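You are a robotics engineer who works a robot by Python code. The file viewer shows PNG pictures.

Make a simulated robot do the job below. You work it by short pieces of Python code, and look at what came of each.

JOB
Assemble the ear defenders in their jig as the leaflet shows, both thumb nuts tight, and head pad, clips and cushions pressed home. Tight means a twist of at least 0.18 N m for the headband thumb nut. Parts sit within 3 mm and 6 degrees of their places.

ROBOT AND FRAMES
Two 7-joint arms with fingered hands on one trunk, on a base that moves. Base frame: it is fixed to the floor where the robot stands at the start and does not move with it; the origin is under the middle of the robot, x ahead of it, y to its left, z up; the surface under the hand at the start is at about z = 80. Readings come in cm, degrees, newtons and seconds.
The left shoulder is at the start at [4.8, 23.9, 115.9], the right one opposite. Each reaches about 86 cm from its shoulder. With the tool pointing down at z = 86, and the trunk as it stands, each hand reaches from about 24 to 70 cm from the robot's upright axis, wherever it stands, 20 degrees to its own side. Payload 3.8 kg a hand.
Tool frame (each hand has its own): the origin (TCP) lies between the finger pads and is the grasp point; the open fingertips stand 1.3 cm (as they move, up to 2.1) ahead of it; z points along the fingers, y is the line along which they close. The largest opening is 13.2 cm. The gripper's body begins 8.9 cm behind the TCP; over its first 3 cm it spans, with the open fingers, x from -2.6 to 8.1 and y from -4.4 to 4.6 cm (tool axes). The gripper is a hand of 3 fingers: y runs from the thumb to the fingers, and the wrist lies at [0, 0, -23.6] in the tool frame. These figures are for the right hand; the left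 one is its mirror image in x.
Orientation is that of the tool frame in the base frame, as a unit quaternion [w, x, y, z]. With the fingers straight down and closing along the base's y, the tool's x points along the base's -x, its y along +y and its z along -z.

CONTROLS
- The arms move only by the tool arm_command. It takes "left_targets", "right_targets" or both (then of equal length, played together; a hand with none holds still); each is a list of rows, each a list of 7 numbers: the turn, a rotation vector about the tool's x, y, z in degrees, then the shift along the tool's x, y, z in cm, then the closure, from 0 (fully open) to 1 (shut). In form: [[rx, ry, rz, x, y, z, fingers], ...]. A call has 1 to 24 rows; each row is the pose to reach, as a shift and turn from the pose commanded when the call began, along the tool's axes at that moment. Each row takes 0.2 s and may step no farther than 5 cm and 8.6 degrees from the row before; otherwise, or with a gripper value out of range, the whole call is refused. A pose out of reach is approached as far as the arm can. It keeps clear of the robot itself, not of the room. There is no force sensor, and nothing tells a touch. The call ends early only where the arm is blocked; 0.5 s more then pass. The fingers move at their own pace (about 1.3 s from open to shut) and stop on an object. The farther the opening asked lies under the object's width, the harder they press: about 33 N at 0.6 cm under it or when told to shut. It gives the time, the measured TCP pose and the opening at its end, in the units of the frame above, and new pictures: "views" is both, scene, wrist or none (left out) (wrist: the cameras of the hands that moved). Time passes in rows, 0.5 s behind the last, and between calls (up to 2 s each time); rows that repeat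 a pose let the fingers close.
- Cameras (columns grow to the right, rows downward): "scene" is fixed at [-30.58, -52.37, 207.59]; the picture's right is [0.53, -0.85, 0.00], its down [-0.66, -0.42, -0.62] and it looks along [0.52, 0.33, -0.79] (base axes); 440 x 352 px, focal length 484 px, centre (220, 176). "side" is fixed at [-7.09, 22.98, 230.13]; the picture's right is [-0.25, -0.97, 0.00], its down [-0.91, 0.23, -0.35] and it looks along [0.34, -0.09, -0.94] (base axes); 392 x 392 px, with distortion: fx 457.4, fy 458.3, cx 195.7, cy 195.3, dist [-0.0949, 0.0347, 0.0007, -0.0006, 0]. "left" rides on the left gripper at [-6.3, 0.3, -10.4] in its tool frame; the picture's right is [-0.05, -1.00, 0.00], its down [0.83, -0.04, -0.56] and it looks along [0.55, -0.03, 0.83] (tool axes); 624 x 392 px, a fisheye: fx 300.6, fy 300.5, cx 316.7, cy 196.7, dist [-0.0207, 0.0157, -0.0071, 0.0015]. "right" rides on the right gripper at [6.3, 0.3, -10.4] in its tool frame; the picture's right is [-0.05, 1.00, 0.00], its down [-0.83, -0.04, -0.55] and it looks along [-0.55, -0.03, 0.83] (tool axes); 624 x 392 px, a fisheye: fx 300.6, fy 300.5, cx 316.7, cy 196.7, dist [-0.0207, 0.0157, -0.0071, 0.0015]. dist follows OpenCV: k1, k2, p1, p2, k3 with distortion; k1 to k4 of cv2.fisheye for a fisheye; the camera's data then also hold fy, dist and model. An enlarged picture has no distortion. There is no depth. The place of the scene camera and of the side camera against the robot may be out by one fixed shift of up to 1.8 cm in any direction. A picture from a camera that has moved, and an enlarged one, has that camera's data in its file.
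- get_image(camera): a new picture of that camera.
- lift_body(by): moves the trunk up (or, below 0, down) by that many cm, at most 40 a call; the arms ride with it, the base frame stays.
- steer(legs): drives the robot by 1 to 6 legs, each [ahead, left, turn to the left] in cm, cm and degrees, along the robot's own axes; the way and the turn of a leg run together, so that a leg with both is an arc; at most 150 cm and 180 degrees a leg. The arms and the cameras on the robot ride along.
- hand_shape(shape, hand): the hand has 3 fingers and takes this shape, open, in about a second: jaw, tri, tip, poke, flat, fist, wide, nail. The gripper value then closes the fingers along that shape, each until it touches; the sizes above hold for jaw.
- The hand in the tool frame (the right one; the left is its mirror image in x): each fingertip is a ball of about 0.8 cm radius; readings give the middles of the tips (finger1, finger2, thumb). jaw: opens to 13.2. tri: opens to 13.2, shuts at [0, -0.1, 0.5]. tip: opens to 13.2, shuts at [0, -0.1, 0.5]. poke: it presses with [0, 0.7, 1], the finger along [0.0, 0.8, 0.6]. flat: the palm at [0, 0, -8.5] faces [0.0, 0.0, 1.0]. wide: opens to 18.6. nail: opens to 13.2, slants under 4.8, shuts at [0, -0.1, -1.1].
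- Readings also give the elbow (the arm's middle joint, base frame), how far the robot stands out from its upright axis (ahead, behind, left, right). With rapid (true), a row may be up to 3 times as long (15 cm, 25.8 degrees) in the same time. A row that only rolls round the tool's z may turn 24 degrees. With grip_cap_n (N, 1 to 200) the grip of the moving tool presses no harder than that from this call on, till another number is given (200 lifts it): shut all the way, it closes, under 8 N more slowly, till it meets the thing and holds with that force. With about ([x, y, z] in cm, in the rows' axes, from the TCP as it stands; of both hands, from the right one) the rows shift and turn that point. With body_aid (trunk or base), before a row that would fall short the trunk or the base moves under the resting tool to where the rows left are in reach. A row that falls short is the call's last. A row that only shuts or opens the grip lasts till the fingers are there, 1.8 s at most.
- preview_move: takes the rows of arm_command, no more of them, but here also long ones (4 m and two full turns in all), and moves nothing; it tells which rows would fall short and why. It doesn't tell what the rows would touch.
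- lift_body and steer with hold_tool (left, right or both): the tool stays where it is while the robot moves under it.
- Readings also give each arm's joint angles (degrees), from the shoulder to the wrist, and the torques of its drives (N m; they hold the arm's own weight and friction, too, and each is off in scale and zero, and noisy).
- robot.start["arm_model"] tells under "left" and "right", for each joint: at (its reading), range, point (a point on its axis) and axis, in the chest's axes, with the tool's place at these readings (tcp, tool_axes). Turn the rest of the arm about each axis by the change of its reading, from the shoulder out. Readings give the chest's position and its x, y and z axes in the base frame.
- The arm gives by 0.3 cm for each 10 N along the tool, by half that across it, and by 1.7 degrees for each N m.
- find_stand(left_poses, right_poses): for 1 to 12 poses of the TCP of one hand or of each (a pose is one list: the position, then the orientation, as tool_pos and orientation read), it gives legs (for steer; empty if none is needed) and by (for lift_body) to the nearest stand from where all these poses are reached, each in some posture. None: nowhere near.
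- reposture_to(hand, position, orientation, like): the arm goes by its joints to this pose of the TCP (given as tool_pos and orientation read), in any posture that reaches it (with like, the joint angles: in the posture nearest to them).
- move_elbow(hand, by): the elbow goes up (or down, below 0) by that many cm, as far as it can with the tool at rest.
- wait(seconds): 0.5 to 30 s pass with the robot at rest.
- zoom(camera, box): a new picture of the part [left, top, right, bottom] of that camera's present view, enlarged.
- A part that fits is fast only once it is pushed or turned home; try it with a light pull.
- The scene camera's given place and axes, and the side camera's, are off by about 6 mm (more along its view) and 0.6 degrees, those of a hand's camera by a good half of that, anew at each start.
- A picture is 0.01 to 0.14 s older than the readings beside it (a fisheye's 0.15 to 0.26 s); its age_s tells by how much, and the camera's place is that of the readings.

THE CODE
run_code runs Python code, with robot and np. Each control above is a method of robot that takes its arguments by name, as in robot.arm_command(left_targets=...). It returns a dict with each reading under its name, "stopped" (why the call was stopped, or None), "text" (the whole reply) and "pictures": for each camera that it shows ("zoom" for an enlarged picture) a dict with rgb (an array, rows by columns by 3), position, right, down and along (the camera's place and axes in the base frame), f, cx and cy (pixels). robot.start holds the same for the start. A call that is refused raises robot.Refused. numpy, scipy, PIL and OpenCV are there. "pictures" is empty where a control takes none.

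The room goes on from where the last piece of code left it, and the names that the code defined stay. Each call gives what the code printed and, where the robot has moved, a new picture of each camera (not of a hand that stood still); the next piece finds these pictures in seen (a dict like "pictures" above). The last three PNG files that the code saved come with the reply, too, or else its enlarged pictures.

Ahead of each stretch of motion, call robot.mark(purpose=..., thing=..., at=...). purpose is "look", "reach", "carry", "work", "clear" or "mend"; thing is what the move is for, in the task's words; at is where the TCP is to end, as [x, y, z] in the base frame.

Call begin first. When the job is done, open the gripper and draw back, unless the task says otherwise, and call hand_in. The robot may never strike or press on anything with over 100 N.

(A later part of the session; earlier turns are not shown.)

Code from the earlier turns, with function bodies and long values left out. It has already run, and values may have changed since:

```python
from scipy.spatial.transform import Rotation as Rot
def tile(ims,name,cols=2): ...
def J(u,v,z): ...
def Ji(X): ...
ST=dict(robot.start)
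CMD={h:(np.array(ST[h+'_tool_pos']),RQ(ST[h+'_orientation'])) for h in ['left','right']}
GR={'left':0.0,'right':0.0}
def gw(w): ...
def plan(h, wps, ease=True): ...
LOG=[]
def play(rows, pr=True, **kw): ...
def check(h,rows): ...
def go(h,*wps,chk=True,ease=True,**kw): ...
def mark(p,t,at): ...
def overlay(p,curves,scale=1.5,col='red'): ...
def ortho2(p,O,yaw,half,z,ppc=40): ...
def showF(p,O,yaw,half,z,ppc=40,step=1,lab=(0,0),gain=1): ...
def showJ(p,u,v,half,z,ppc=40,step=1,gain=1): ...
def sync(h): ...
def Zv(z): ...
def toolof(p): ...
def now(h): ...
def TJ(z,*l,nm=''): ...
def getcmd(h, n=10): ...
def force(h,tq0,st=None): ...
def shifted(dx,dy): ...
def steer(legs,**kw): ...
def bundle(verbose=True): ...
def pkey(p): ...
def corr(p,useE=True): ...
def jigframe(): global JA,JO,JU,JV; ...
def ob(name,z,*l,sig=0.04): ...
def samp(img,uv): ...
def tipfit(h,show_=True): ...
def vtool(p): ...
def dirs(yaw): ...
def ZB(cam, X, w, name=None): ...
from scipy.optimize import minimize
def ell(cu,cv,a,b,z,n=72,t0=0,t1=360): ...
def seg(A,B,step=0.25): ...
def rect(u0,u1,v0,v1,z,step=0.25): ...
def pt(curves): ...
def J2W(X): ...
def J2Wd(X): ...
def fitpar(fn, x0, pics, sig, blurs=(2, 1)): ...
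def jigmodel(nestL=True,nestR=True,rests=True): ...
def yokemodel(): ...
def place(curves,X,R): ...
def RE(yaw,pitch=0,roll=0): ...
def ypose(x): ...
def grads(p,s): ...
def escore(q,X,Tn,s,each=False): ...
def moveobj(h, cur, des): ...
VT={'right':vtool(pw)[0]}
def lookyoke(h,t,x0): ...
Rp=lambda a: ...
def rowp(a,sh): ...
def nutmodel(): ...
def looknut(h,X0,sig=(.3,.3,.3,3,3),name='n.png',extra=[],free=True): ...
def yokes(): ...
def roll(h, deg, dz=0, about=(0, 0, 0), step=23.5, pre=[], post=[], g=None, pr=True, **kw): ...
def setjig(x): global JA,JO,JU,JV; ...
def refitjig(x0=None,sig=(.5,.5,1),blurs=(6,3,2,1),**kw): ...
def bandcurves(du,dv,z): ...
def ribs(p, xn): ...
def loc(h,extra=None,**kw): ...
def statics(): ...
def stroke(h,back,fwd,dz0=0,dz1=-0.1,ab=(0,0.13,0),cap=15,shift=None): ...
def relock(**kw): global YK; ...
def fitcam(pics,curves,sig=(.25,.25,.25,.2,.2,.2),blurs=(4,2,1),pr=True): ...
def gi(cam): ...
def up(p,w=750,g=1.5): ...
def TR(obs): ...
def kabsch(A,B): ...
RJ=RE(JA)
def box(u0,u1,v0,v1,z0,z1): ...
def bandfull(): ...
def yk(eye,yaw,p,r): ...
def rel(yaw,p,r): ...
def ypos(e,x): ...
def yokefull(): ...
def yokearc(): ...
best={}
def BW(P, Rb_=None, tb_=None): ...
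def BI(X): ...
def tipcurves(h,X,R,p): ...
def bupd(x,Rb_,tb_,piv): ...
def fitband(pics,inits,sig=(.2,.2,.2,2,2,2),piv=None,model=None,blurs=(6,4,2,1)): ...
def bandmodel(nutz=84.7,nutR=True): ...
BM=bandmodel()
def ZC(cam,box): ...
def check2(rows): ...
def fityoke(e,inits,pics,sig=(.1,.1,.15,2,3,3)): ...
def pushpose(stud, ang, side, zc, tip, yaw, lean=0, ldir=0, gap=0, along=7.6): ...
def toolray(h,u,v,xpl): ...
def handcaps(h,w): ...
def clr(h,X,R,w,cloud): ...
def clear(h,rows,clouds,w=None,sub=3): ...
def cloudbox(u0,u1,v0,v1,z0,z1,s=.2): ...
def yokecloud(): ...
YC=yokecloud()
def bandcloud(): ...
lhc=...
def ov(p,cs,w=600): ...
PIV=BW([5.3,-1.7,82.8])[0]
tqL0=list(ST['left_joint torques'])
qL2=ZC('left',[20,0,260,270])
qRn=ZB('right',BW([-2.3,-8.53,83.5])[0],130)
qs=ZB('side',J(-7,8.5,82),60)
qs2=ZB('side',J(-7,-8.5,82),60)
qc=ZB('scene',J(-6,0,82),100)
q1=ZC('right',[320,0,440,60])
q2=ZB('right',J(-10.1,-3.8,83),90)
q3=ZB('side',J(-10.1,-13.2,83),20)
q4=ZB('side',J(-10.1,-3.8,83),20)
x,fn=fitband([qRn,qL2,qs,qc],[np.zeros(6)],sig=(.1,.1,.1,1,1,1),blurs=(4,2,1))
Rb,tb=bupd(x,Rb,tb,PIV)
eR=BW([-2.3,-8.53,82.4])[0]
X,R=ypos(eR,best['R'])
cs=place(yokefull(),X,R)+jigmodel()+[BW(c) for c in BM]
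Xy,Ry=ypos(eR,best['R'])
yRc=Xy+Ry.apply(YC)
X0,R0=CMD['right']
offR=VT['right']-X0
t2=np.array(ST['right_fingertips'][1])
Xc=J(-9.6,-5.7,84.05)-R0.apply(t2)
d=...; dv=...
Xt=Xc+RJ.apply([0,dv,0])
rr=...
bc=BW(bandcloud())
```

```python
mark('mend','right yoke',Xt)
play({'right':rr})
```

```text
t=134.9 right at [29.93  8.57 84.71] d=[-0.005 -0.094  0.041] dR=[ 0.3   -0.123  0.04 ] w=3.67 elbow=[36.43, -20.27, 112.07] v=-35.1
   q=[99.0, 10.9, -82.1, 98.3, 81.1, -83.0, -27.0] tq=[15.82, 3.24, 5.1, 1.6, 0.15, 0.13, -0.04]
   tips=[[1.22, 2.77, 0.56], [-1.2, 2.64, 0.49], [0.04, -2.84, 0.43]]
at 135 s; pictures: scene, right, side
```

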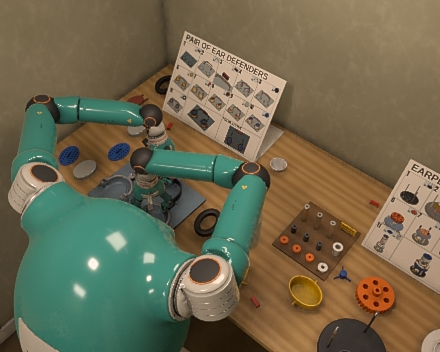

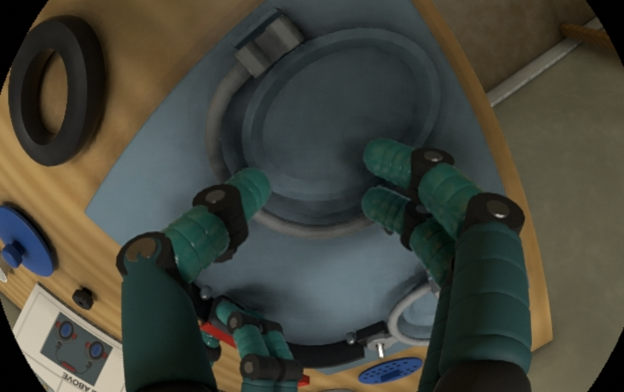

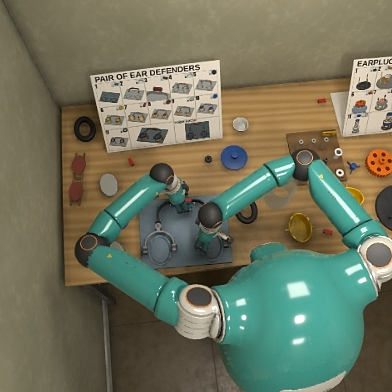

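```python
def chkR():
    global Rb,tb,eR
    psr=loc('right')
    qL2=ZC('left',[20,0,260,270]); qRn=ZB('right',BW([-2.3,-8.53,83.5])[0],130)
    qs=ZB('side',J(-7,8.5,82),60); qs2=ZB('side',J(-7,-8.5,82),60); qc=ZB('scene',J(-6,0,82),100)
    q1=ZB('right',J(-10.1,-13.2,83),90); q2=ZB('right',J(-10.1,-3.8,83),90); q3=ZB('side',J(-10.1,-13.2,83),20); q4=ZB('side',J(-10.1,-3.8,83),20)
    Rb,tb=Rot.identity(),np.zeros(3)
    x,fn=fitband([qRn,qL2,qs,qs2,qc],[np.zeros(6)],sig=(.1,.1,.1,1,1,1),blurs=(4,2,1)); Rb,tb=bupd(x,Rb,tb,PIV); print((RJ.inv()*Rb*RJ).as_euler('ZYX',degrees=True))
    print('stud',Ji(BW([-2.3,8.53,84.33])[0]),'nut',Ji(BW([-2.3,-8.53,84.7])[0]),'pad',Ji(BW([5.8,0,83.85])[0]))
    eR=BW([-2.3,-8.53,82.4])[0]
    best['R']=fityoke(eR,[(-.1,0,0,y,0,0) for y in (-1,0,1.5)],[q1,q2,q3,q4,qs2,qRn],sig=(.1,.1,.1,2,1.5,2))
    X,R=ypos(eR,best['R']); print([Ji(X+R.apply([0,s*4.7,0])) for s in (1,-1)])
    cs=place(yokefull(),X,R)+jigmodel()+[BW(c) for c in BM]
    tile([ov(p,cs,600) for p in (q1,q2,qs2,qc,qRn,qs)],'m.png',3)
chkR()
```

```text
cam fit [ 0.018 -0.196  0.099  0.069  0.173  0.12 ] score 1317 tool [29.808  8.48  84.667] vs cmd [-0.128 -0.184 -0.002] [0.264 0.012 0.115]
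[(np.float64(1330.8812037546004), array([ 0.088, -0.066,  0.089,  0.2  ,  0.41 , -0.829]))]
[-0.829  0.411  0.197]
stud [-2.055  8.569 84.509] nut [-2.3   -8.491 84.82 ] pad [ 5.916 -0.076 83.942]
[(786, array([-0.11 ,  0.024,  0.072,  0.964, -1.154, -0.51 ])), (783, array([-0.164, -0.054,  0.223,  0.397, -1.975, -0.821]))]
[array([-10.189,  -3.795,  82.467]), array([-10.168, -13.195,  82.517])]
at 135 s; pictures: m.png
```

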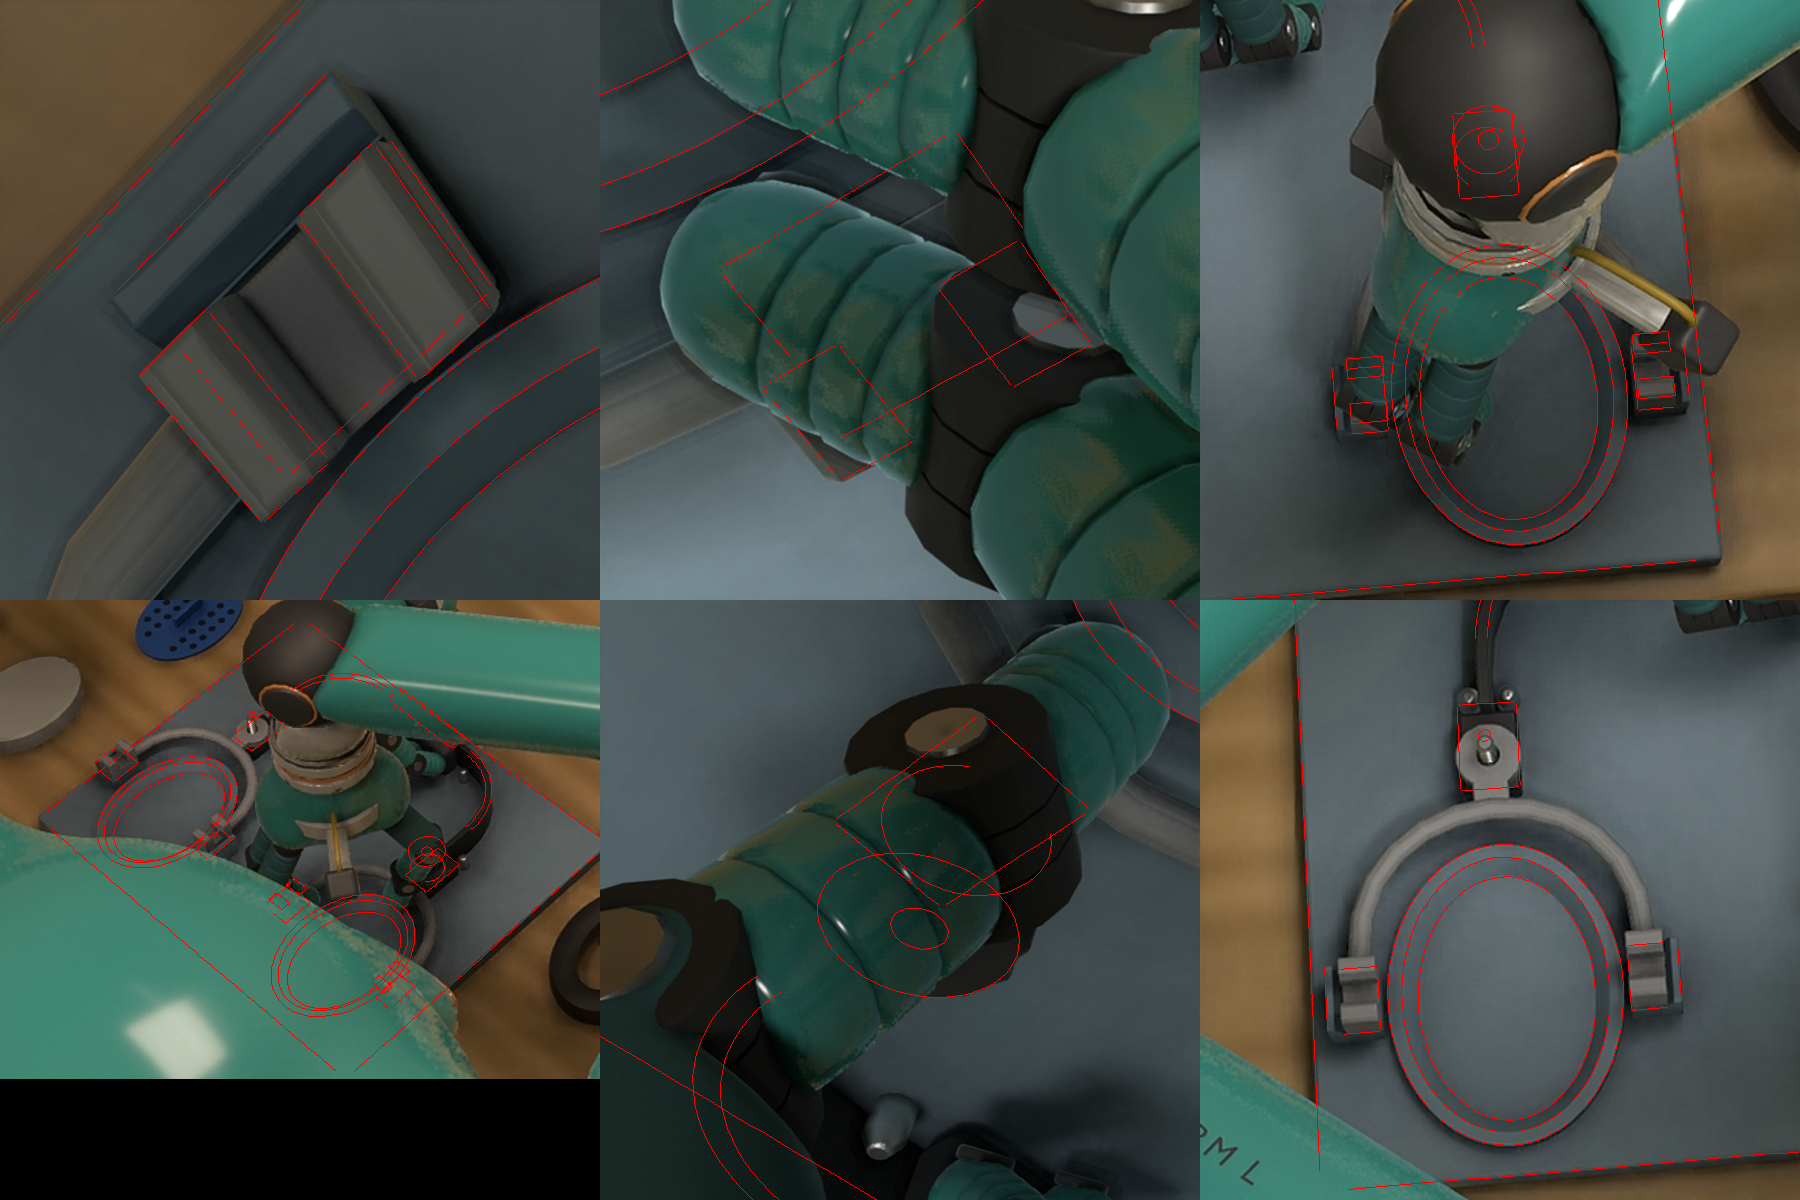

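```python
X0,R0=CMD['right']
Xh=J(-2.25,-8.5,86.9)-R0.apply([-0.05,0.12,0])
rr=plan('right',[(X0+RJ.apply([0.5,-0.6,2.3]),R0,gw(3.7),2,1.2),(Xh,R0,gw(3.7),2.2)])
nutC=J2W(np.vstack([ell(-2.3,-8.53,1.3,1.3,z) for z in (83.7,84.2,84.75)]))
o=clear('right',rr,dict(nut=nutC,band=J2W(bandcloud())))
XL0,RL0=CMD['left']; tqL1=list(ST['left_joint torques'])
rl=[(XL0+[0,0,-0.08],RL0,1.0),(XL0+[0,0,-0.17],RL0,1.0)]
assert check2({'left':rl,'right':rr})
mark('reach','right thumb nut',J(-2.3,-8.53,84.6))
play({'left':rl,'right':rr}); print(force('left',tqL0))
```

```text
{'nut': (np.float64(0.89), 'cap', 10, 'row', 3.3), 'band': (np.float64(0.96), 'cap', 10, 'row', 3.3)}
5 rows; ['every row is in reach']
t=136.3 left at [44.13 12.38 83.02] d=[-0.104 -0.007  0.184] dR=[-0.016 -0.327  0.   ] w=1.84 elbow=[27.56, 41.76, 110.9] v=24.6
   q=[72.8, 63.9, -66.4, 104.8, -87.6, 70.5, 42.3] tq=[11.13, 6.27, 5.19, 0.7, -0.05, -0.15, -0.14]
   tips=[[-1.16, 1.52, 0.54], [1.22, 1.56, 0.57], [-0.03, -1.7, 0.33]]
t=136.3 right at [35.59  6.75 86.8 ] d=[ 0.033  0.026 -0.1  ] dR=[ 0.256 -0.017  0.04 ] w=3.52 elbow=[37.17, -22.94, 114.09] v=-37.6
   q=[100.4, 16.4, -80.1, 94.0, 84.7, -83.5, -36.6] tq=[16.15, 3.81, 4.89, 1.58, 0.04, 0.05, -0.03]
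   tips=[[1.13, 2.69, 0.62], [-1.21, 2.63, 0.57], [0.0, -2.66, 0.42]]
[ 0.792  0.649  4.987  0.059  0.099 -0.044]
at 136 s; pictures: scene, right, side
```

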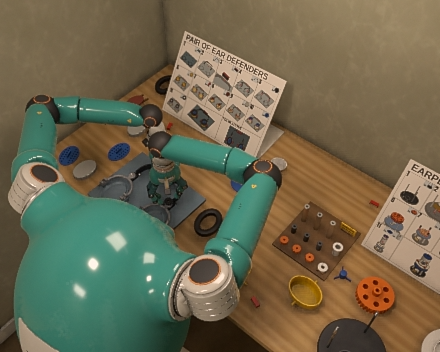

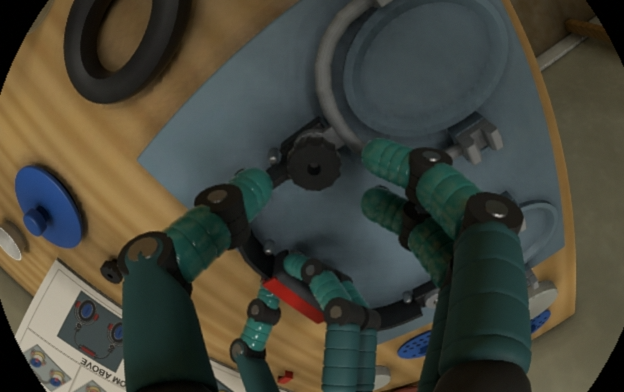

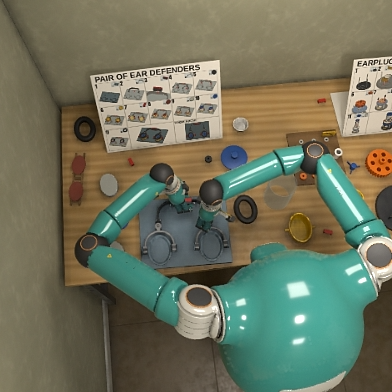

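```python
psr=loc('right'); psl=loc('left')
qc=ZB('scene',J(-2.3,-8.5,84),40)
xn=looknut('right',J(-2.25,-8.5,84.7),sig=(.15,.15,.15,1,1),extra=[qc])
qL2=ZC('left',[20,0,260,270]); qRn=ZB('right',J(-2.3,-8.53,83.5),130); qs=ZB('side',J(-7,8.5,82),60); qc2=ZB('scene',J(-6,0,82),100)
Rb,tb=Rot.identity(),np.zeros(3)
x,fn=fitband([qRn,qL2,qs,qc2],[np.zeros(6)],sig=(.1,.1,.1,.6,.6,.6),blurs=(3,2,1)); Rb,tb=bupd(x,Rb,tb,PIV); print((RJ.inv()*Rb*RJ).as_euler('ZYX',degrees=True))
print('stud',Ji(BW([-2.3,8.53,84.33])[0]),'nut',Ji(BW([-2.3,-8.53,84.7])[0]),'pad',Ji(BW([5.8,0,83.85])[0]))
```

```text
cam fit [ 0.293 -0.093  0.028  0.072  0.05  -0.007] score 1391 tool [35.266  6.757 86.902] vs cmd [-0.29   0.034  0.002] [ 0.171 -0.045  0.104]
cam fit [-0.1   -0.01   0.08   0.193  0.144  0.018] score 867 tool [44.134 12.418 83.116] vs cmd [-0.1   0.03  0.28] [ 0.186 -0.378  0.019]
nut top [35.477  6.87  84.798  0.067 -0.113] J [-2.284 -8.479 84.798] in tool [-0.222 -0.074  2.104]
[(np.float64(1516.1017862078295), array([ 0.005,  0.027,  0.026, -0.45 ,  0.244, -0.003]))]
[-0.004  0.244 -0.45 ]
stud [-2.29   8.565 84.308] nut [-2.289 -8.491 84.812] pad [ 5.808  0.031 83.861]
at 136 s; pictures: n.png
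```

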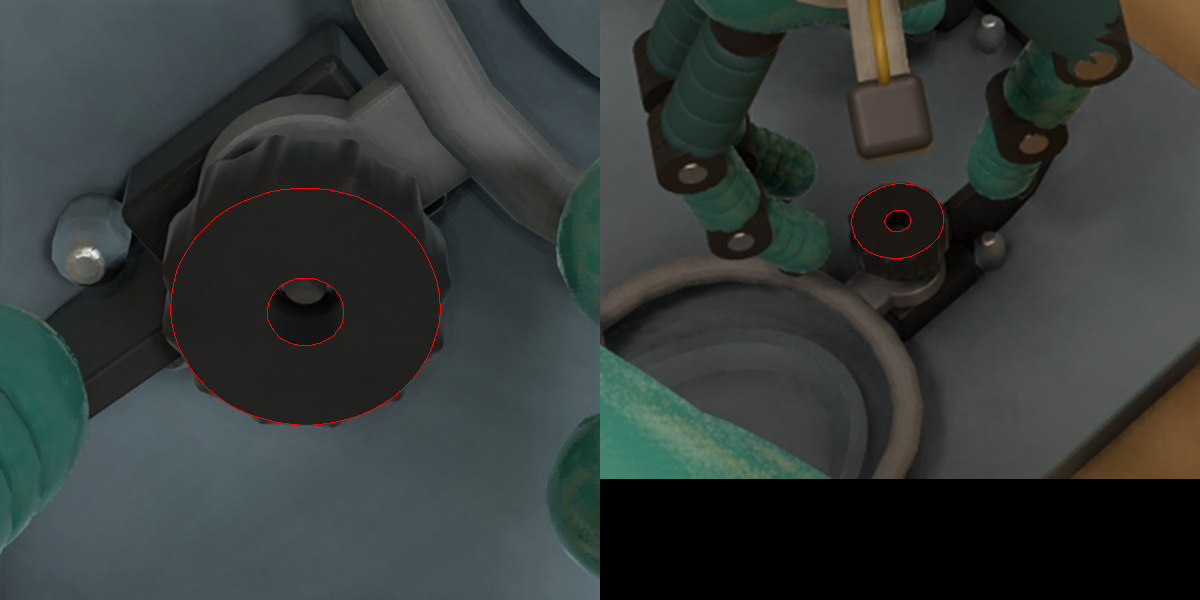

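```python
X0,R0=CMD['right']; Xv,Rv=vtool(psr[0])
d=Rv.inv().apply(xn[:3]-Xv)-np.array([-0.05,0.12,-0.2]); X1=X0+R0.apply(d); print(d)
go('right',(X0+R0.apply([d[0],d[1],1.0]),R0,None,1.2,0.5),(X1,R0,None,0.8))
```

```text
[-0.172 -0.194  2.304]
4 rows; every row is in reach
t=137.4 right at [35.74  6.92 84.7 ] d=[-0.076  0.21   0.104] dR=[ 0.3   -0.123  0.04 ] w=3.52 elbow=[37.13, -22.58, 112.92] v=-37.2
   q=[98.6, 15.5, -81.7, 92.6, 82.7, -82.0, -37.2] tq=[15.55, 3.82, 5.36, 1.54, -0.01, 0.12, -0.07]
   tips=[[1.13, 2.69, 0.62], [-1.21, 2.63, 0.57], [0.0, -2.66, 0.42]]
at 137 s; pictures: scene, right, side
```

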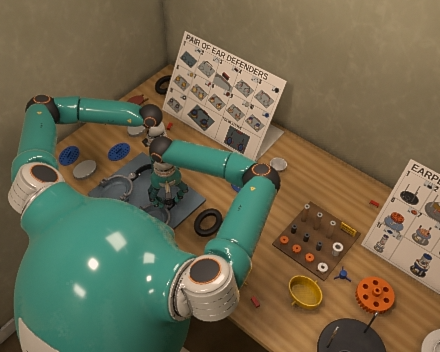

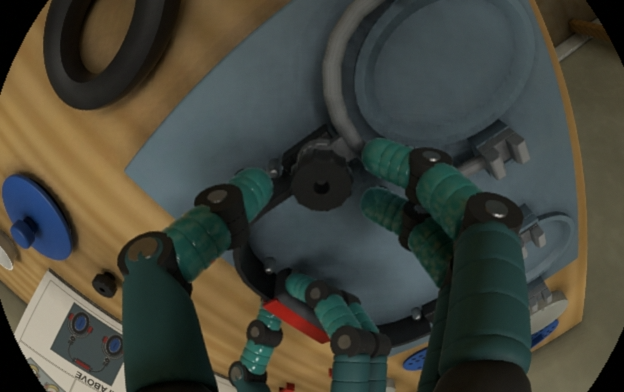

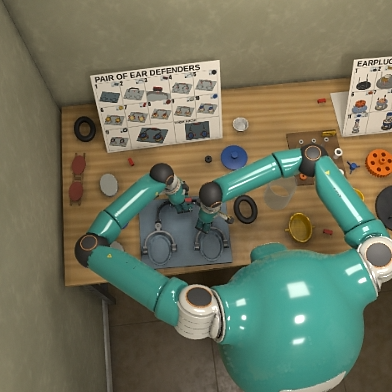

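```python
psr=loc('right'); qc=ZB('scene',J(-2.3,-8.5,84),40)
xn=looknut('right',xn[:3],sig=(.1,.1,.1,1,1),extra=[qc]); print(VT['right'],Ji(VT['right']))
```

```text
cam fit [ 0.063  0.032 -0.122  0.044  0.012  0.037] score 1406 tool [35.692  6.738 84.857] vs cmd [-0.124  0.029  0.261] [ 0.17  -0.063  0.084]
nut top [35.476  6.872 84.804  0.21  -0.017] J [-2.285 -8.477 84.804] in tool [0.057 0.248 0.054]
[35.692  6.738 84.857] [-2.05  -8.573 84.857]
at 137 s; pictures: n.png
```

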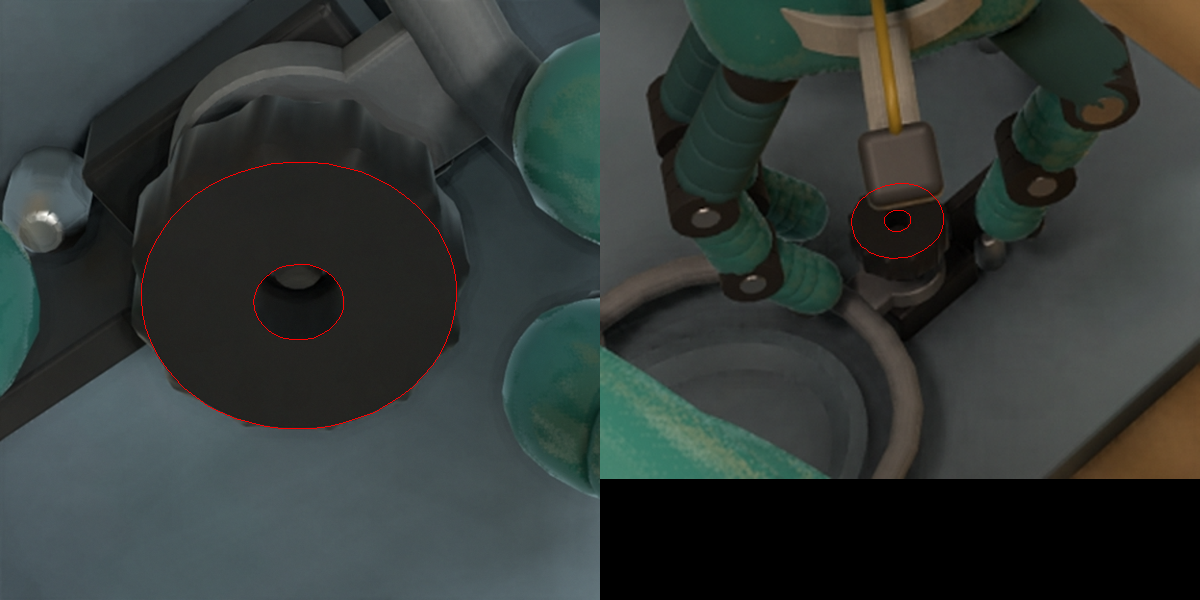

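```python
X0,R0=CMD['right']; X1=X0+R0.apply([0.08,0.11,0.25]); tqR0=list(ST['right_joint torques'])
mark('work','right thumb nut',X1)
play({'right':[(X1,R0,GR['right']),(X1,R0,1.0)]},grip_cap_n=12); print(force('right',tqR0))
```

```text
t=139.1 right at [35.59  6.73 84.23] d=[-0.091  0.    -0.116] dR=[0.211 0.088 0.19 ] w=2.08 elbow=[36.92, -23.14, 112.11] v=-37.8
   q=[98.2, 15.6, -81.9, 93.1, 82.4, -81.8, -37.0] tq=[16.41, 4.89, 5.14, 0.84, -0.21, 0.29, -0.05]
   tips=[[1.18, 2.25, 0.54], [-1.25, 1.66, 0.56], [0.0, -1.76, 0.4]]
[-1.732 -0.218 -0.41  -0.106 -0.175  0.027]
at 139 s; pictures: scene, right, side
```

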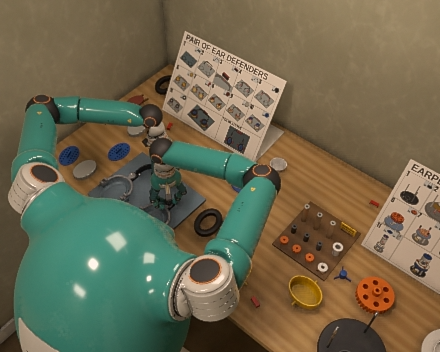

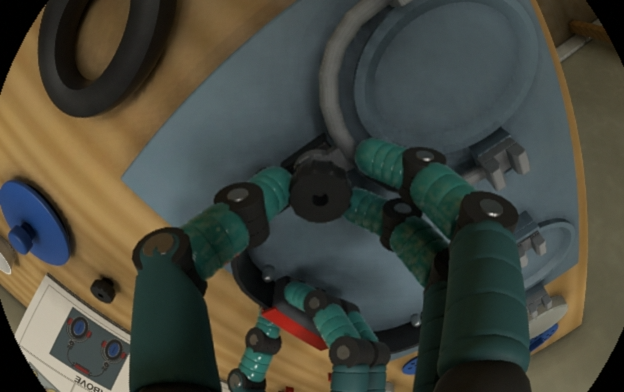

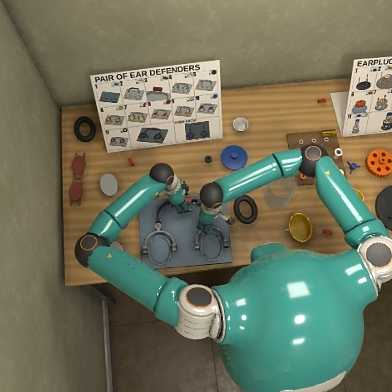

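```python
psr=loc('right'); qc=ZB('scene',J(-2.3,-8.5,84),40)
xn=looknut('right',xn[:3],sig=(.1,.1,.1,1,1),extra=[qc]); print(VT['right'],Ji(VT['right']))
```

```text
cam fit [ 0.035 -0.026  0.103 -0.084 -0.031  0.089] score 1402 tool [35.453  6.583 84.387] vs cmd [-0.228 -0.147  0.042] [0.288 0.06  0.106]
nut top [35.477  6.854 84.788  0.23   0.138] J [-2.281 -8.494 84.788] in tool [-0.212  0.175 -0.4  ]
[35.453  6.583 84.387] [-2.259 -8.766 84.387]
at 139 s; pictures: n.png
```

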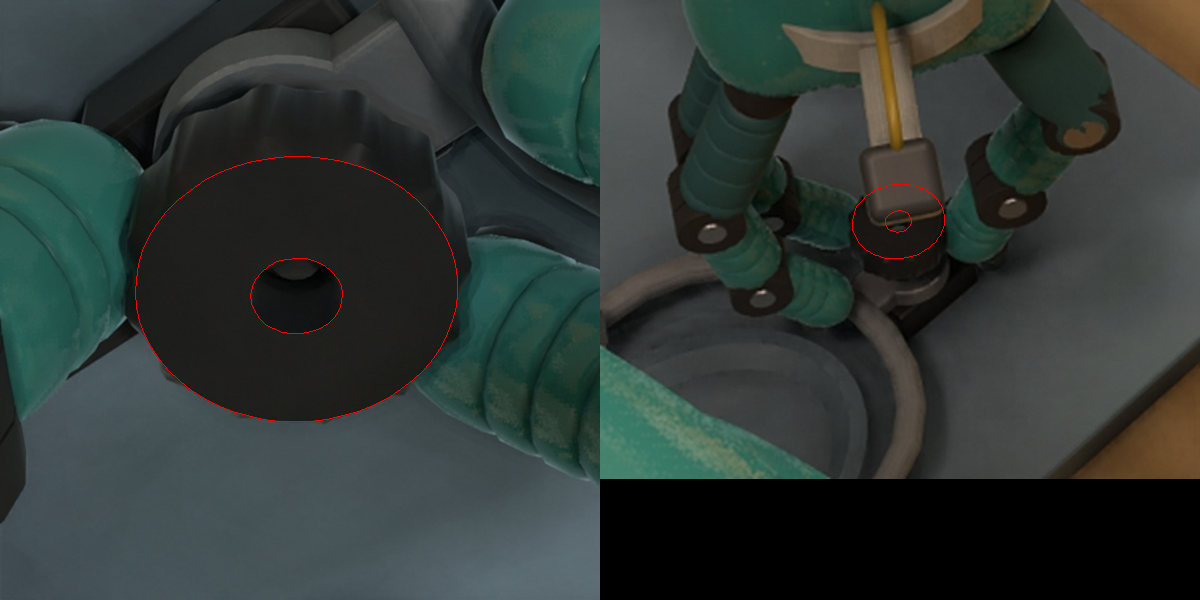

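```python
X0,R0=CMD['right']; X1=X0+R0.apply([-0.1,0.03,-0.2])
play({'right':[(X0,R0,gw(3.1)),(X1,R0,gw(3.1)),(X1,R0,1.0)]},grip_cap_n=12); print(force('right',tqR0))
```

```text
t=141.8 right at [35.48  6.91 84.69] d=[-0.25   0.088  0.144] dR=[0.273 0.238 0.296] w=2.16 elbow=[37.15, -22.74, 112.34] v=-37.4
   q=[98.3, 15.4, -81.7, 92.6, 82.7, -81.8, -37.4] tq=[15.94, 5.07, 5.57, 0.39, -0.43, 0.08, -0.06]
   tips=[[1.2, 2.38, 0.51], [-1.17, 1.5, 0.49], [0.0, -1.76, 0.4]]
[-2.562  0.116 -0.212 -0.042 -0.151  0.018]
at 142 s; pictures: scene, side
```

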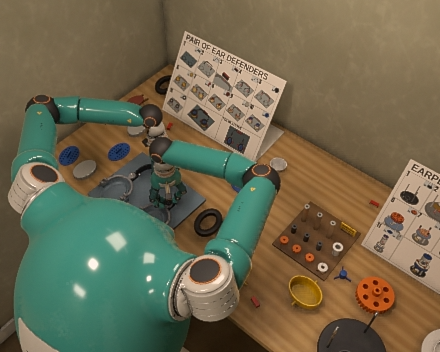

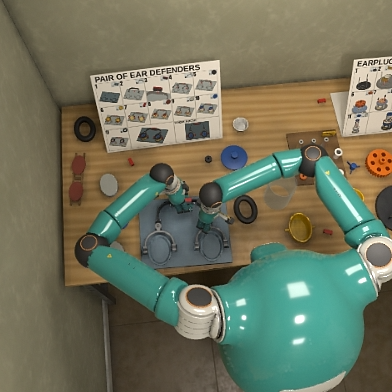

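```python
psr=loc('right'); qc=ZB('scene',J(-2.3,-8.5,84),40)
xn=looknut('right',xn[:3],sig=(.1,.1,.1,1,1),extra=[qc]); print(VT['right'],Ji(VT['right']))
```

```text
cam fit [ 0.113 -0.047  0.094 -0.029  0.055  0.072] score 1401 tool [35.548  6.759 84.493] vs cmd [-0.182 -0.063 -0.052] [0.293 0.19  0.277]
nut top [35.48   6.878 84.793  0.285 -0.105] J [-2.282 -8.471 84.793] in tool [-0.037  0.133 -0.299]
[35.548  6.759 84.493] [-2.195 -8.576 84.493]
at 142 s; pictures: n.png
```

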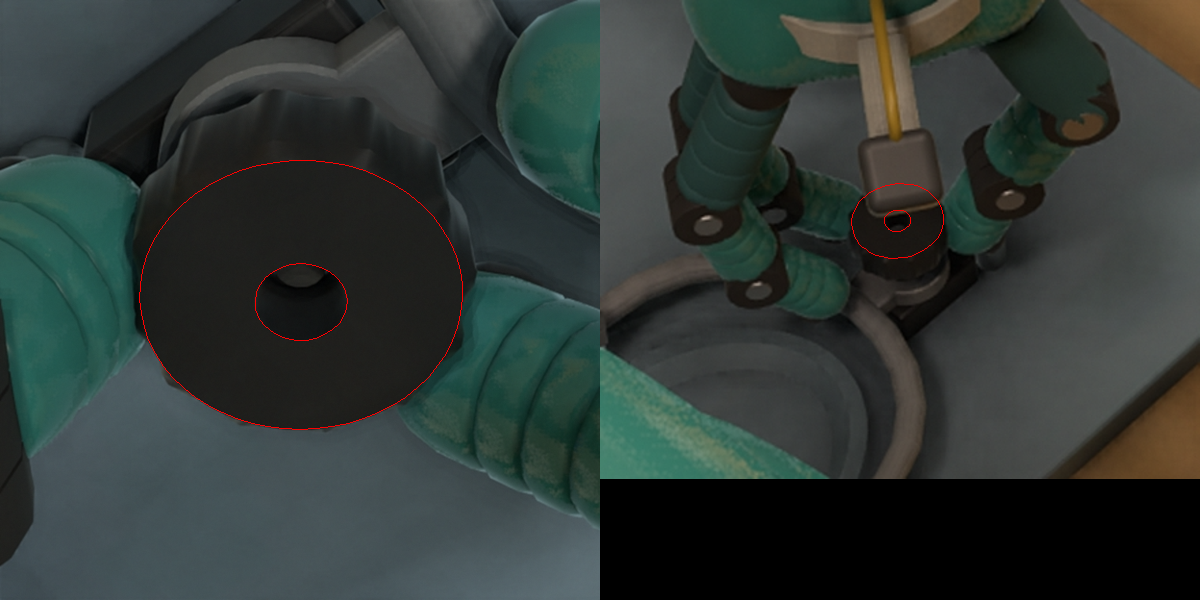

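```python
import re
for t in LOG[-32:]:
    m=re.search(r'right fingertips[^\[]*(\[\[.*?\]\])',t); w=re.search(r'right gripper[^\d]*([\d.]+)',t); tt=re.search(r'(\d+\.?\d*) s',t); p=re.search(r'right tool[^\[]*(\[.*?\])',t)
    print(tt and tt.group(1), p and p.group(1), w and w.group(1), m and m.group(1))
print(LOG[-1])
Xf=VT['right']+CMD['right'][1].apply(ST['right_fingertips'][0])
tile([up(ZB('scene',Xf,24)),up(ZB('left',Xf,70)),up(ZB('side',Xf,24)),up(ZB('right',Xf,110))],'m.png',2)
```

```text
None None None None
None None None None
None None None None
None None None None
None None None None
None None None None
None None None None
None None None None
None None None None
None None None None
None None None None
None None None None
None None None None
None None None None
None None None None
None None None None
None None None None
None None None None
None None None None
None None None None
None None None None
None None None None
None None None None
None None None None
None None None None
None None None None
None None None None
None None None None
None None None None
None None None None
None None None None
None None None None
t: 141.8
left_tool_pos: [44.13, 12.38, 83.02]
left_orientation: [-0.12, -0.631, 0.762, -0.083]
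left_gripper_width: 1.84
left_shape: jaw
left_fingertips: [[-1.16, 1.52, 0.54], [1.22, 1.56, 0.57], [-0.03, -1.7, 0.33]]
left_joint angles: [72.8, 63.9, -66.5, 104.7, -87.6, 70.4, 42.4]
left_joint torques: [11.09, 5.88, 5.5, 0.67, -0.01, -0.1, -0.16]
left_elbow: [27.56, 41.76, 110.9]
right_tool_pos: [35.48, 6.91, 84.69]
right_orientation: [-0.001, -0.388, 0.922, 0.003]
right_gripper_width: 2.16
right_shape: jaw
right_fingertips: [[1.2, 2.38, 0.51], [-1.17, 1.5, 0.49], [0.0, -1.76, 0.4]]
right_joint angles: [98.3, 15.4, -81.7, 92.6, 82.7, -81.8, -37.4]
right_joint torques: [15.94, 5.07, 5.57, 0.39, -0.43, 0.08, -0.06]
right_elbow: [37.15, -22.74, 112.34]
right joints allow a turn about the tool's z of: [220.0, -130.0]
trunk travel left (down, up): [-45.3, 2.9]
robot x, y, heading: [0.2, -4.77, 0.4]
stands out: [51.5, 28.0, 52.9, 30.8]
chest position: [0.79, -4.56, 115.84]
chest axes: [[0.9682, 0.0057, -0.2502], [-0.0058, 1.0, 0.0001], [0.2502, 0.0014, 0.9682]]
at 142 s; pictures: m.png
```

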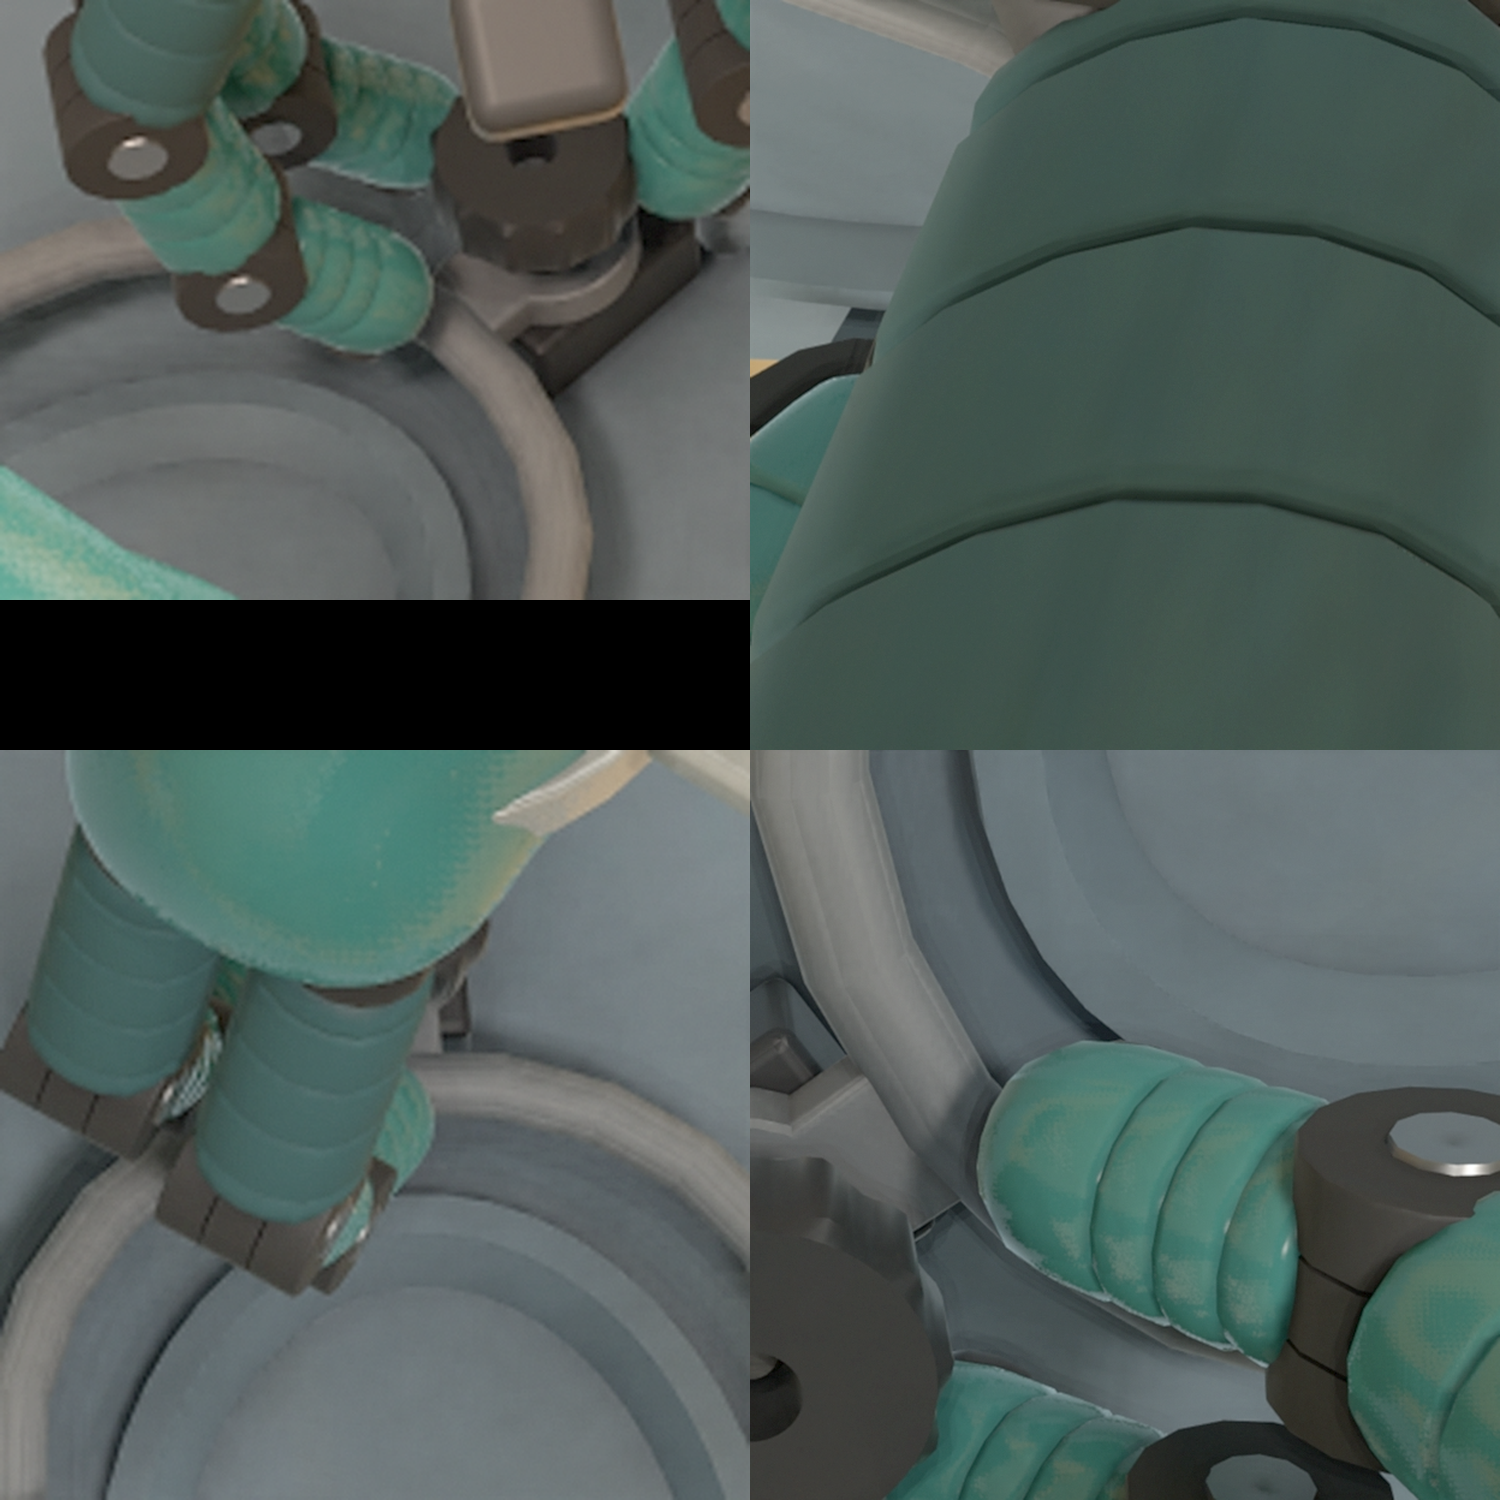

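```python
def fld(t,k):
    m=re.search('^'+k+r': (.*)$',t,re.M); return m and m.group(1)
for t in LOG[-34:]: print(fld(t,'t'),fld(t,'right_tool_pos'),fld(t,'right_gripper_width'),fld(t,'right_fingertips'),eval(fld(t,'right_joint angles'))[6],eval(fld(t,'right_joint torques'))[6])
# tube: fit radius and height from its outlines in several pictures
def tubeout(q,x,c=(-10.15,-8.5)):
    t=np.radians(np.linspace(-85,85,70)); P=J2W(np.c_[c[0]+x[0]+x[1]*np.cos(t),c[1]+x[4]+4.7*np.sin(t),np.full(70,x[2])]); Tn=np.gradient(P,axis=0); d=P-q['position']; n=np.cross(Tn,d); n/=np.linalg.norm(n,axis=1)[:,None]
    return [P+x[3]*n,P-x[3]*n]
pics=[ZB('scene',J(-7,-8.5,83),50),ZB('side',J(-7,-8.5,83),50),ZC('right',[280,0,540,200]),ZC('left',[20,130,160,270])]
qq=[corr(p) for p in pics]
def f(x):
    s=0
    for q in qq: X,Tn=pt(tubeout(q,x)); s+=escore(q,X,Tn,SB)
    return -s
x=np.array([1.3,4.7,82.8,.35,0])
for SB in (4,2,1): x=minimize(f,x,method='Nelder-Mead',options=dict(initial_simplex=np.vstack([x,x+np.eye(5)*.04*SB]))).x
print(x,'apex u',-10.15+x[0]+x[1]); tile([ov(p,tubeout(q,x)) for p,q in zip(pics,qq)],'m.png',2)
```

```text
65.0 [41.12, -1.51, 90.25] 5.48 [[1.17, 3.53, 0.5], [-1.19, 3.46, 0.54], [-0.03, -3.68, 0.42]] -172.5 -0.09
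66.6 [41.12, -1.52, 90.25] 5.48 [[1.17, 3.53, 0.5], [-1.19, 3.46, 0.54], [-0.03, -3.68, 0.42]] -172.6 -0.08
68.2 [41.12, -1.51, 90.25] 5.48 [[1.17, 3.53, 0.5], [-1.19, 3.46, 0.54], [-0.03, -3.68, 0.42]] -172.5 -0.15
69.8 [48.07, -6.77, 83.91] 4.3 [[1.19, 2.87, 0.49], [-1.16, 2.87, 0.52], [0.03, -3.01, 0.38]] -168.0 -0.03
72.1 [48.07, -6.93, 81.65] 1.9 [[1.26, 1.44, 0.54], [-1.09, 1.5, 0.57], [0.0, -1.86, 0.39]] -167.9 -0.02
74.5 [36.18, 7.86, 86.94] 1.89 [[1.26, 1.44, 0.54], [-1.09, 1.5, 0.57], [0.01, -1.77, 0.27]] -166.9 0.05
75.3 [36.4, 7.86, 85.94] 1.89 [[1.26, 1.44, 0.54], [-1.09, 1.5, 0.57], [0.01, -1.77, 0.27]] -167.3 -0.1
76.2 [36.12, 7.95, 85.29] 1.9 [[1.26, 1.44, 0.54], [-1.09, 1.5, 0.57], [0.01, -1.77, 0.27]] -166.9 -0.06
76.9 [36.24, 7.91, 84.85] 1.93 [[1.25, 1.48, 0.35], [-1.09, 1.5, 0.57], [0.01, -1.77, 0.27]] -167.0 -0.11
78.8 [36.75, 7.44, 84.73] 1.36 [[1.26, 1.53, 0.48], [-1.22, 0.37, 0.07], [0.01, -0.94, 0.12]] -3.2 0.04
79.9 [36.11, 7.61, 85.85] 4.45 [[1.21, 3.01, 0.58], [-1.29, 2.97, 0.51], [0.02, -3.19, 0.39]] -2.5 -0.14
81.7 [35.44, 6.65, 85.35] 1.78 [[1.19, 1.76, 0.56], [-1.23, 1.61, 0.51], [-0.09, -1.91, 0.4]] -1.0 -0.09
82.9 [35.05, 6.83, 85.08] 1.75 [[1.16, 1.63, 0.45], [-1.26, 1.56, 0.47], [0.0, -1.73, 0.43]] 69.4 -0.09
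84.4 [35.07, 6.98, 85.24] 1.75 [[1.16, 1.63, 0.45], [-1.26, 1.56, 0.47], [0.0, -1.73, 0.43]] 162.5 -0.02
89.9 [35.36, 6.9, 85.18] 1.82 [[1.2, 1.76, 0.55], [-1.13, 1.5, 0.63], [-0.03, -2.14, 0.36]] -161.5 -0.14
93.2 [35.29, 6.94, 85.06] 1.79 [[1.2, 1.43, 0.53], [-1.2, 1.5, 0.5], [0.01, -1.95, 0.37]] 162.4 0.01
98.9 [35.25, 6.82, 85.26] 2.05 [[1.19, 1.69, 0.53], [-1.21, 1.33, 0.52], [-0.02, -2.21, 0.43]] -161.3 -0.08
102.1 [35.28, 6.96, 85.09] 1.82 [[1.16, 1.53, 0.48], [-1.18, 1.32, 0.53], [-0.02, -1.96, 0.38]] 161.9 -0.08
107.8 [35.26, 6.93, 85.05] 1.75 [[1.16, 1.59, 0.49], [-1.22, 1.41, 0.56], [-0.02, -1.96, 0.38]] -161.3 -0.15
111.1 [35.43, 6.69, 85.42] 0.94 [[1.14, 0.62, 0.23], [-1.22, 0.63, 0.25], [0.04, -0.9, 0.08]] 162.5 0.01
114.1 [35.41, 6.72, 85.4] 0.32 [[1.22, 0.44, 0.2], [-1.1, 0.5, 0.33], [-0.03, -0.5, 0.05]] 162.6 0.03
115.4 [35.42, 6.7, 85.4] 0.24 [[1.24, 0.29, 0.36], [-1.1, 0.5, 0.33], [-0.02, -0.6, 0.16]] 162.6 -0.05
117.3 [35.41, 6.68, 85.4] 0.15 [[1.24, 0.29, 0.36], [-1.1, 0.5, 0.33], [-0.02, -0.6, 0.16]] 162.6 0.04
119.3 [30.07, 9.44, 90.74] 0.0 [[1.18, 0.31, 0.39], [-1.2, 0.16, 0.37], [0.01, -0.46, 0.2]] 152.9 -0.07
121.7 [26.89, 6.15, 86.88] 0.0 [[1.18, 0.31, 0.39], [-1.2, 0.16, 0.37], [0.01, -0.46, 0.2]] 133.4 -0.08
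127.0 [30.51, 26.82, 85.05] 0.0 [[1.18, 0.31, 0.39], [-1.2, 0.16, 0.37], [0.01, -0.46, 0.2]] 113.8 -0.07
127.7 [30.71, 27.04, 85.02] 0.0 [[1.18, 0.31, 0.39], [-1.2, 0.16, 0.37], [0.01, -0.46, 0.2]] 113.0 -0.03
132.1 [35.46, 6.64, 87.87] 3.67 [[1.22, 2.77, 0.56], [-1.18, 2.61, 0.65], [0.04, -2.84, 0.43]] -36.4 0.03
133.0 [35.47, 6.64, 87.88] 3.67 [[1.22, 2.77, 0.56], [-1.18, 2.61, 0.65], [0.04, -2.84, 0.43]] -36.2 -0.11
134.9 [29.93, 8.57, 84.71] 3.67 [[1.22, 2.77, 0.56], [-1.2, 2.64, 0.49], [0.04, -2.84, 0.43]] -27.0 -0.04
136.3 [35.59, 6.75, 86.8] 3.52 [[1.13, 2.69, 0.62], [-1.21, 2.63, 0.57], [0.0, -2.66, 0.42]] -36.6 -0.03
137.4 [35.74, 6.92, 84.7] 3.52 [[1.13, 2.69, 0.62], [-1.21, 2.63, 0.57], [0.0, -2.66, 0.42]] -37.2 -0.07
139.1 [35.59, 6.73, 84.23] 2.08 [[1.18, 2.25, 0.54], [-1.25, 1.66, 0.56], [0.0, -1.76, 0.4]] -37.0 -0.05
141.8 [35.48, 6.91, 84.69] 2.16 [[1.2, 2.38, 0.51], [-1.17, 1.5, 0.49], [0.0, -1.76, 0.4]] -37.4 -0.06
[ 1.704  4.414 82.862  0.365  0.035] apex u -4.031678193997232
at 142 s; pictures: m.png
```

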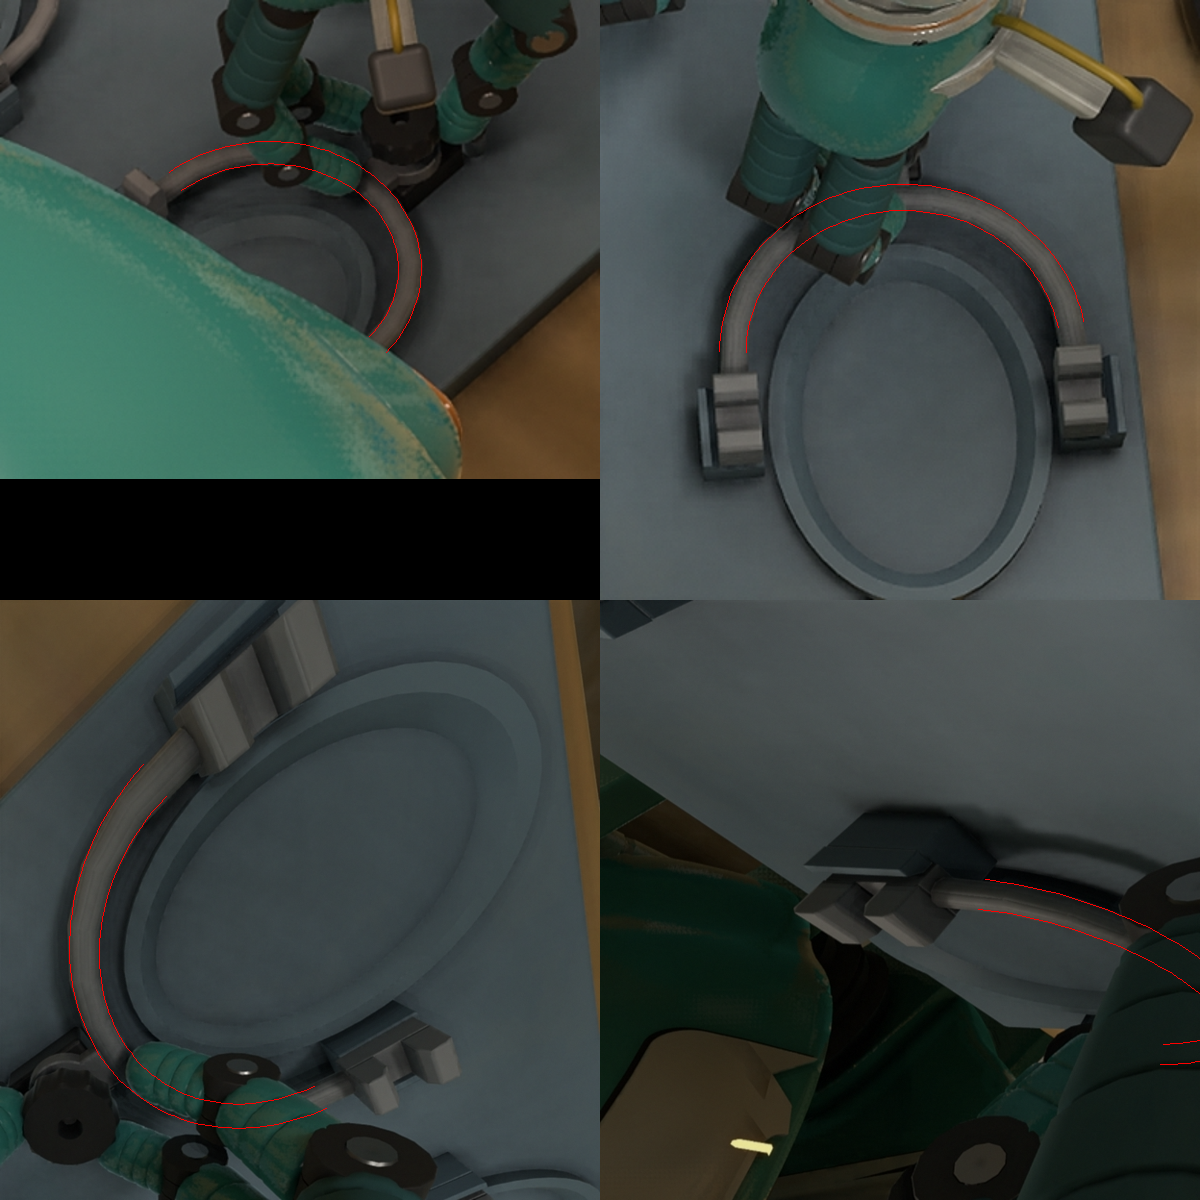

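```python
X0,R0=CMD['right']; X1=X0+R0.apply([0,0.0,-0.3])
play({'right':[(X1,R0,gw(3.1)),(X1,R0,gw(3.1)),(X1,R0,1.0)]},grip_cap_n=12); print(force('right',tqR0))
```

```text
t=143.4 right at [35.84  6.75 84.77] d=[ 0.11  -0.072 -0.076] dR=[ 0.194 -0.167  0.04 ] w=1.81 elbow=[37.01, -22.79, 112.63] v=-37.5
   q=[98.6, 15.5, -81.5, 92.7, 82.7, -82.2, -37.2] tq=[15.14, 3.48, 5.61, 1.56, 0.38, 0.37, -0.18]
   tips=[[1.25, 1.87, 0.47], [-1.27, 1.64, 0.5], [-0.01, -1.71, 0.4]]
[ 0.745 -0.377  0.078 -0.087 -0.224 -0.098]
at 143 s; pictures: scene, right, side
```

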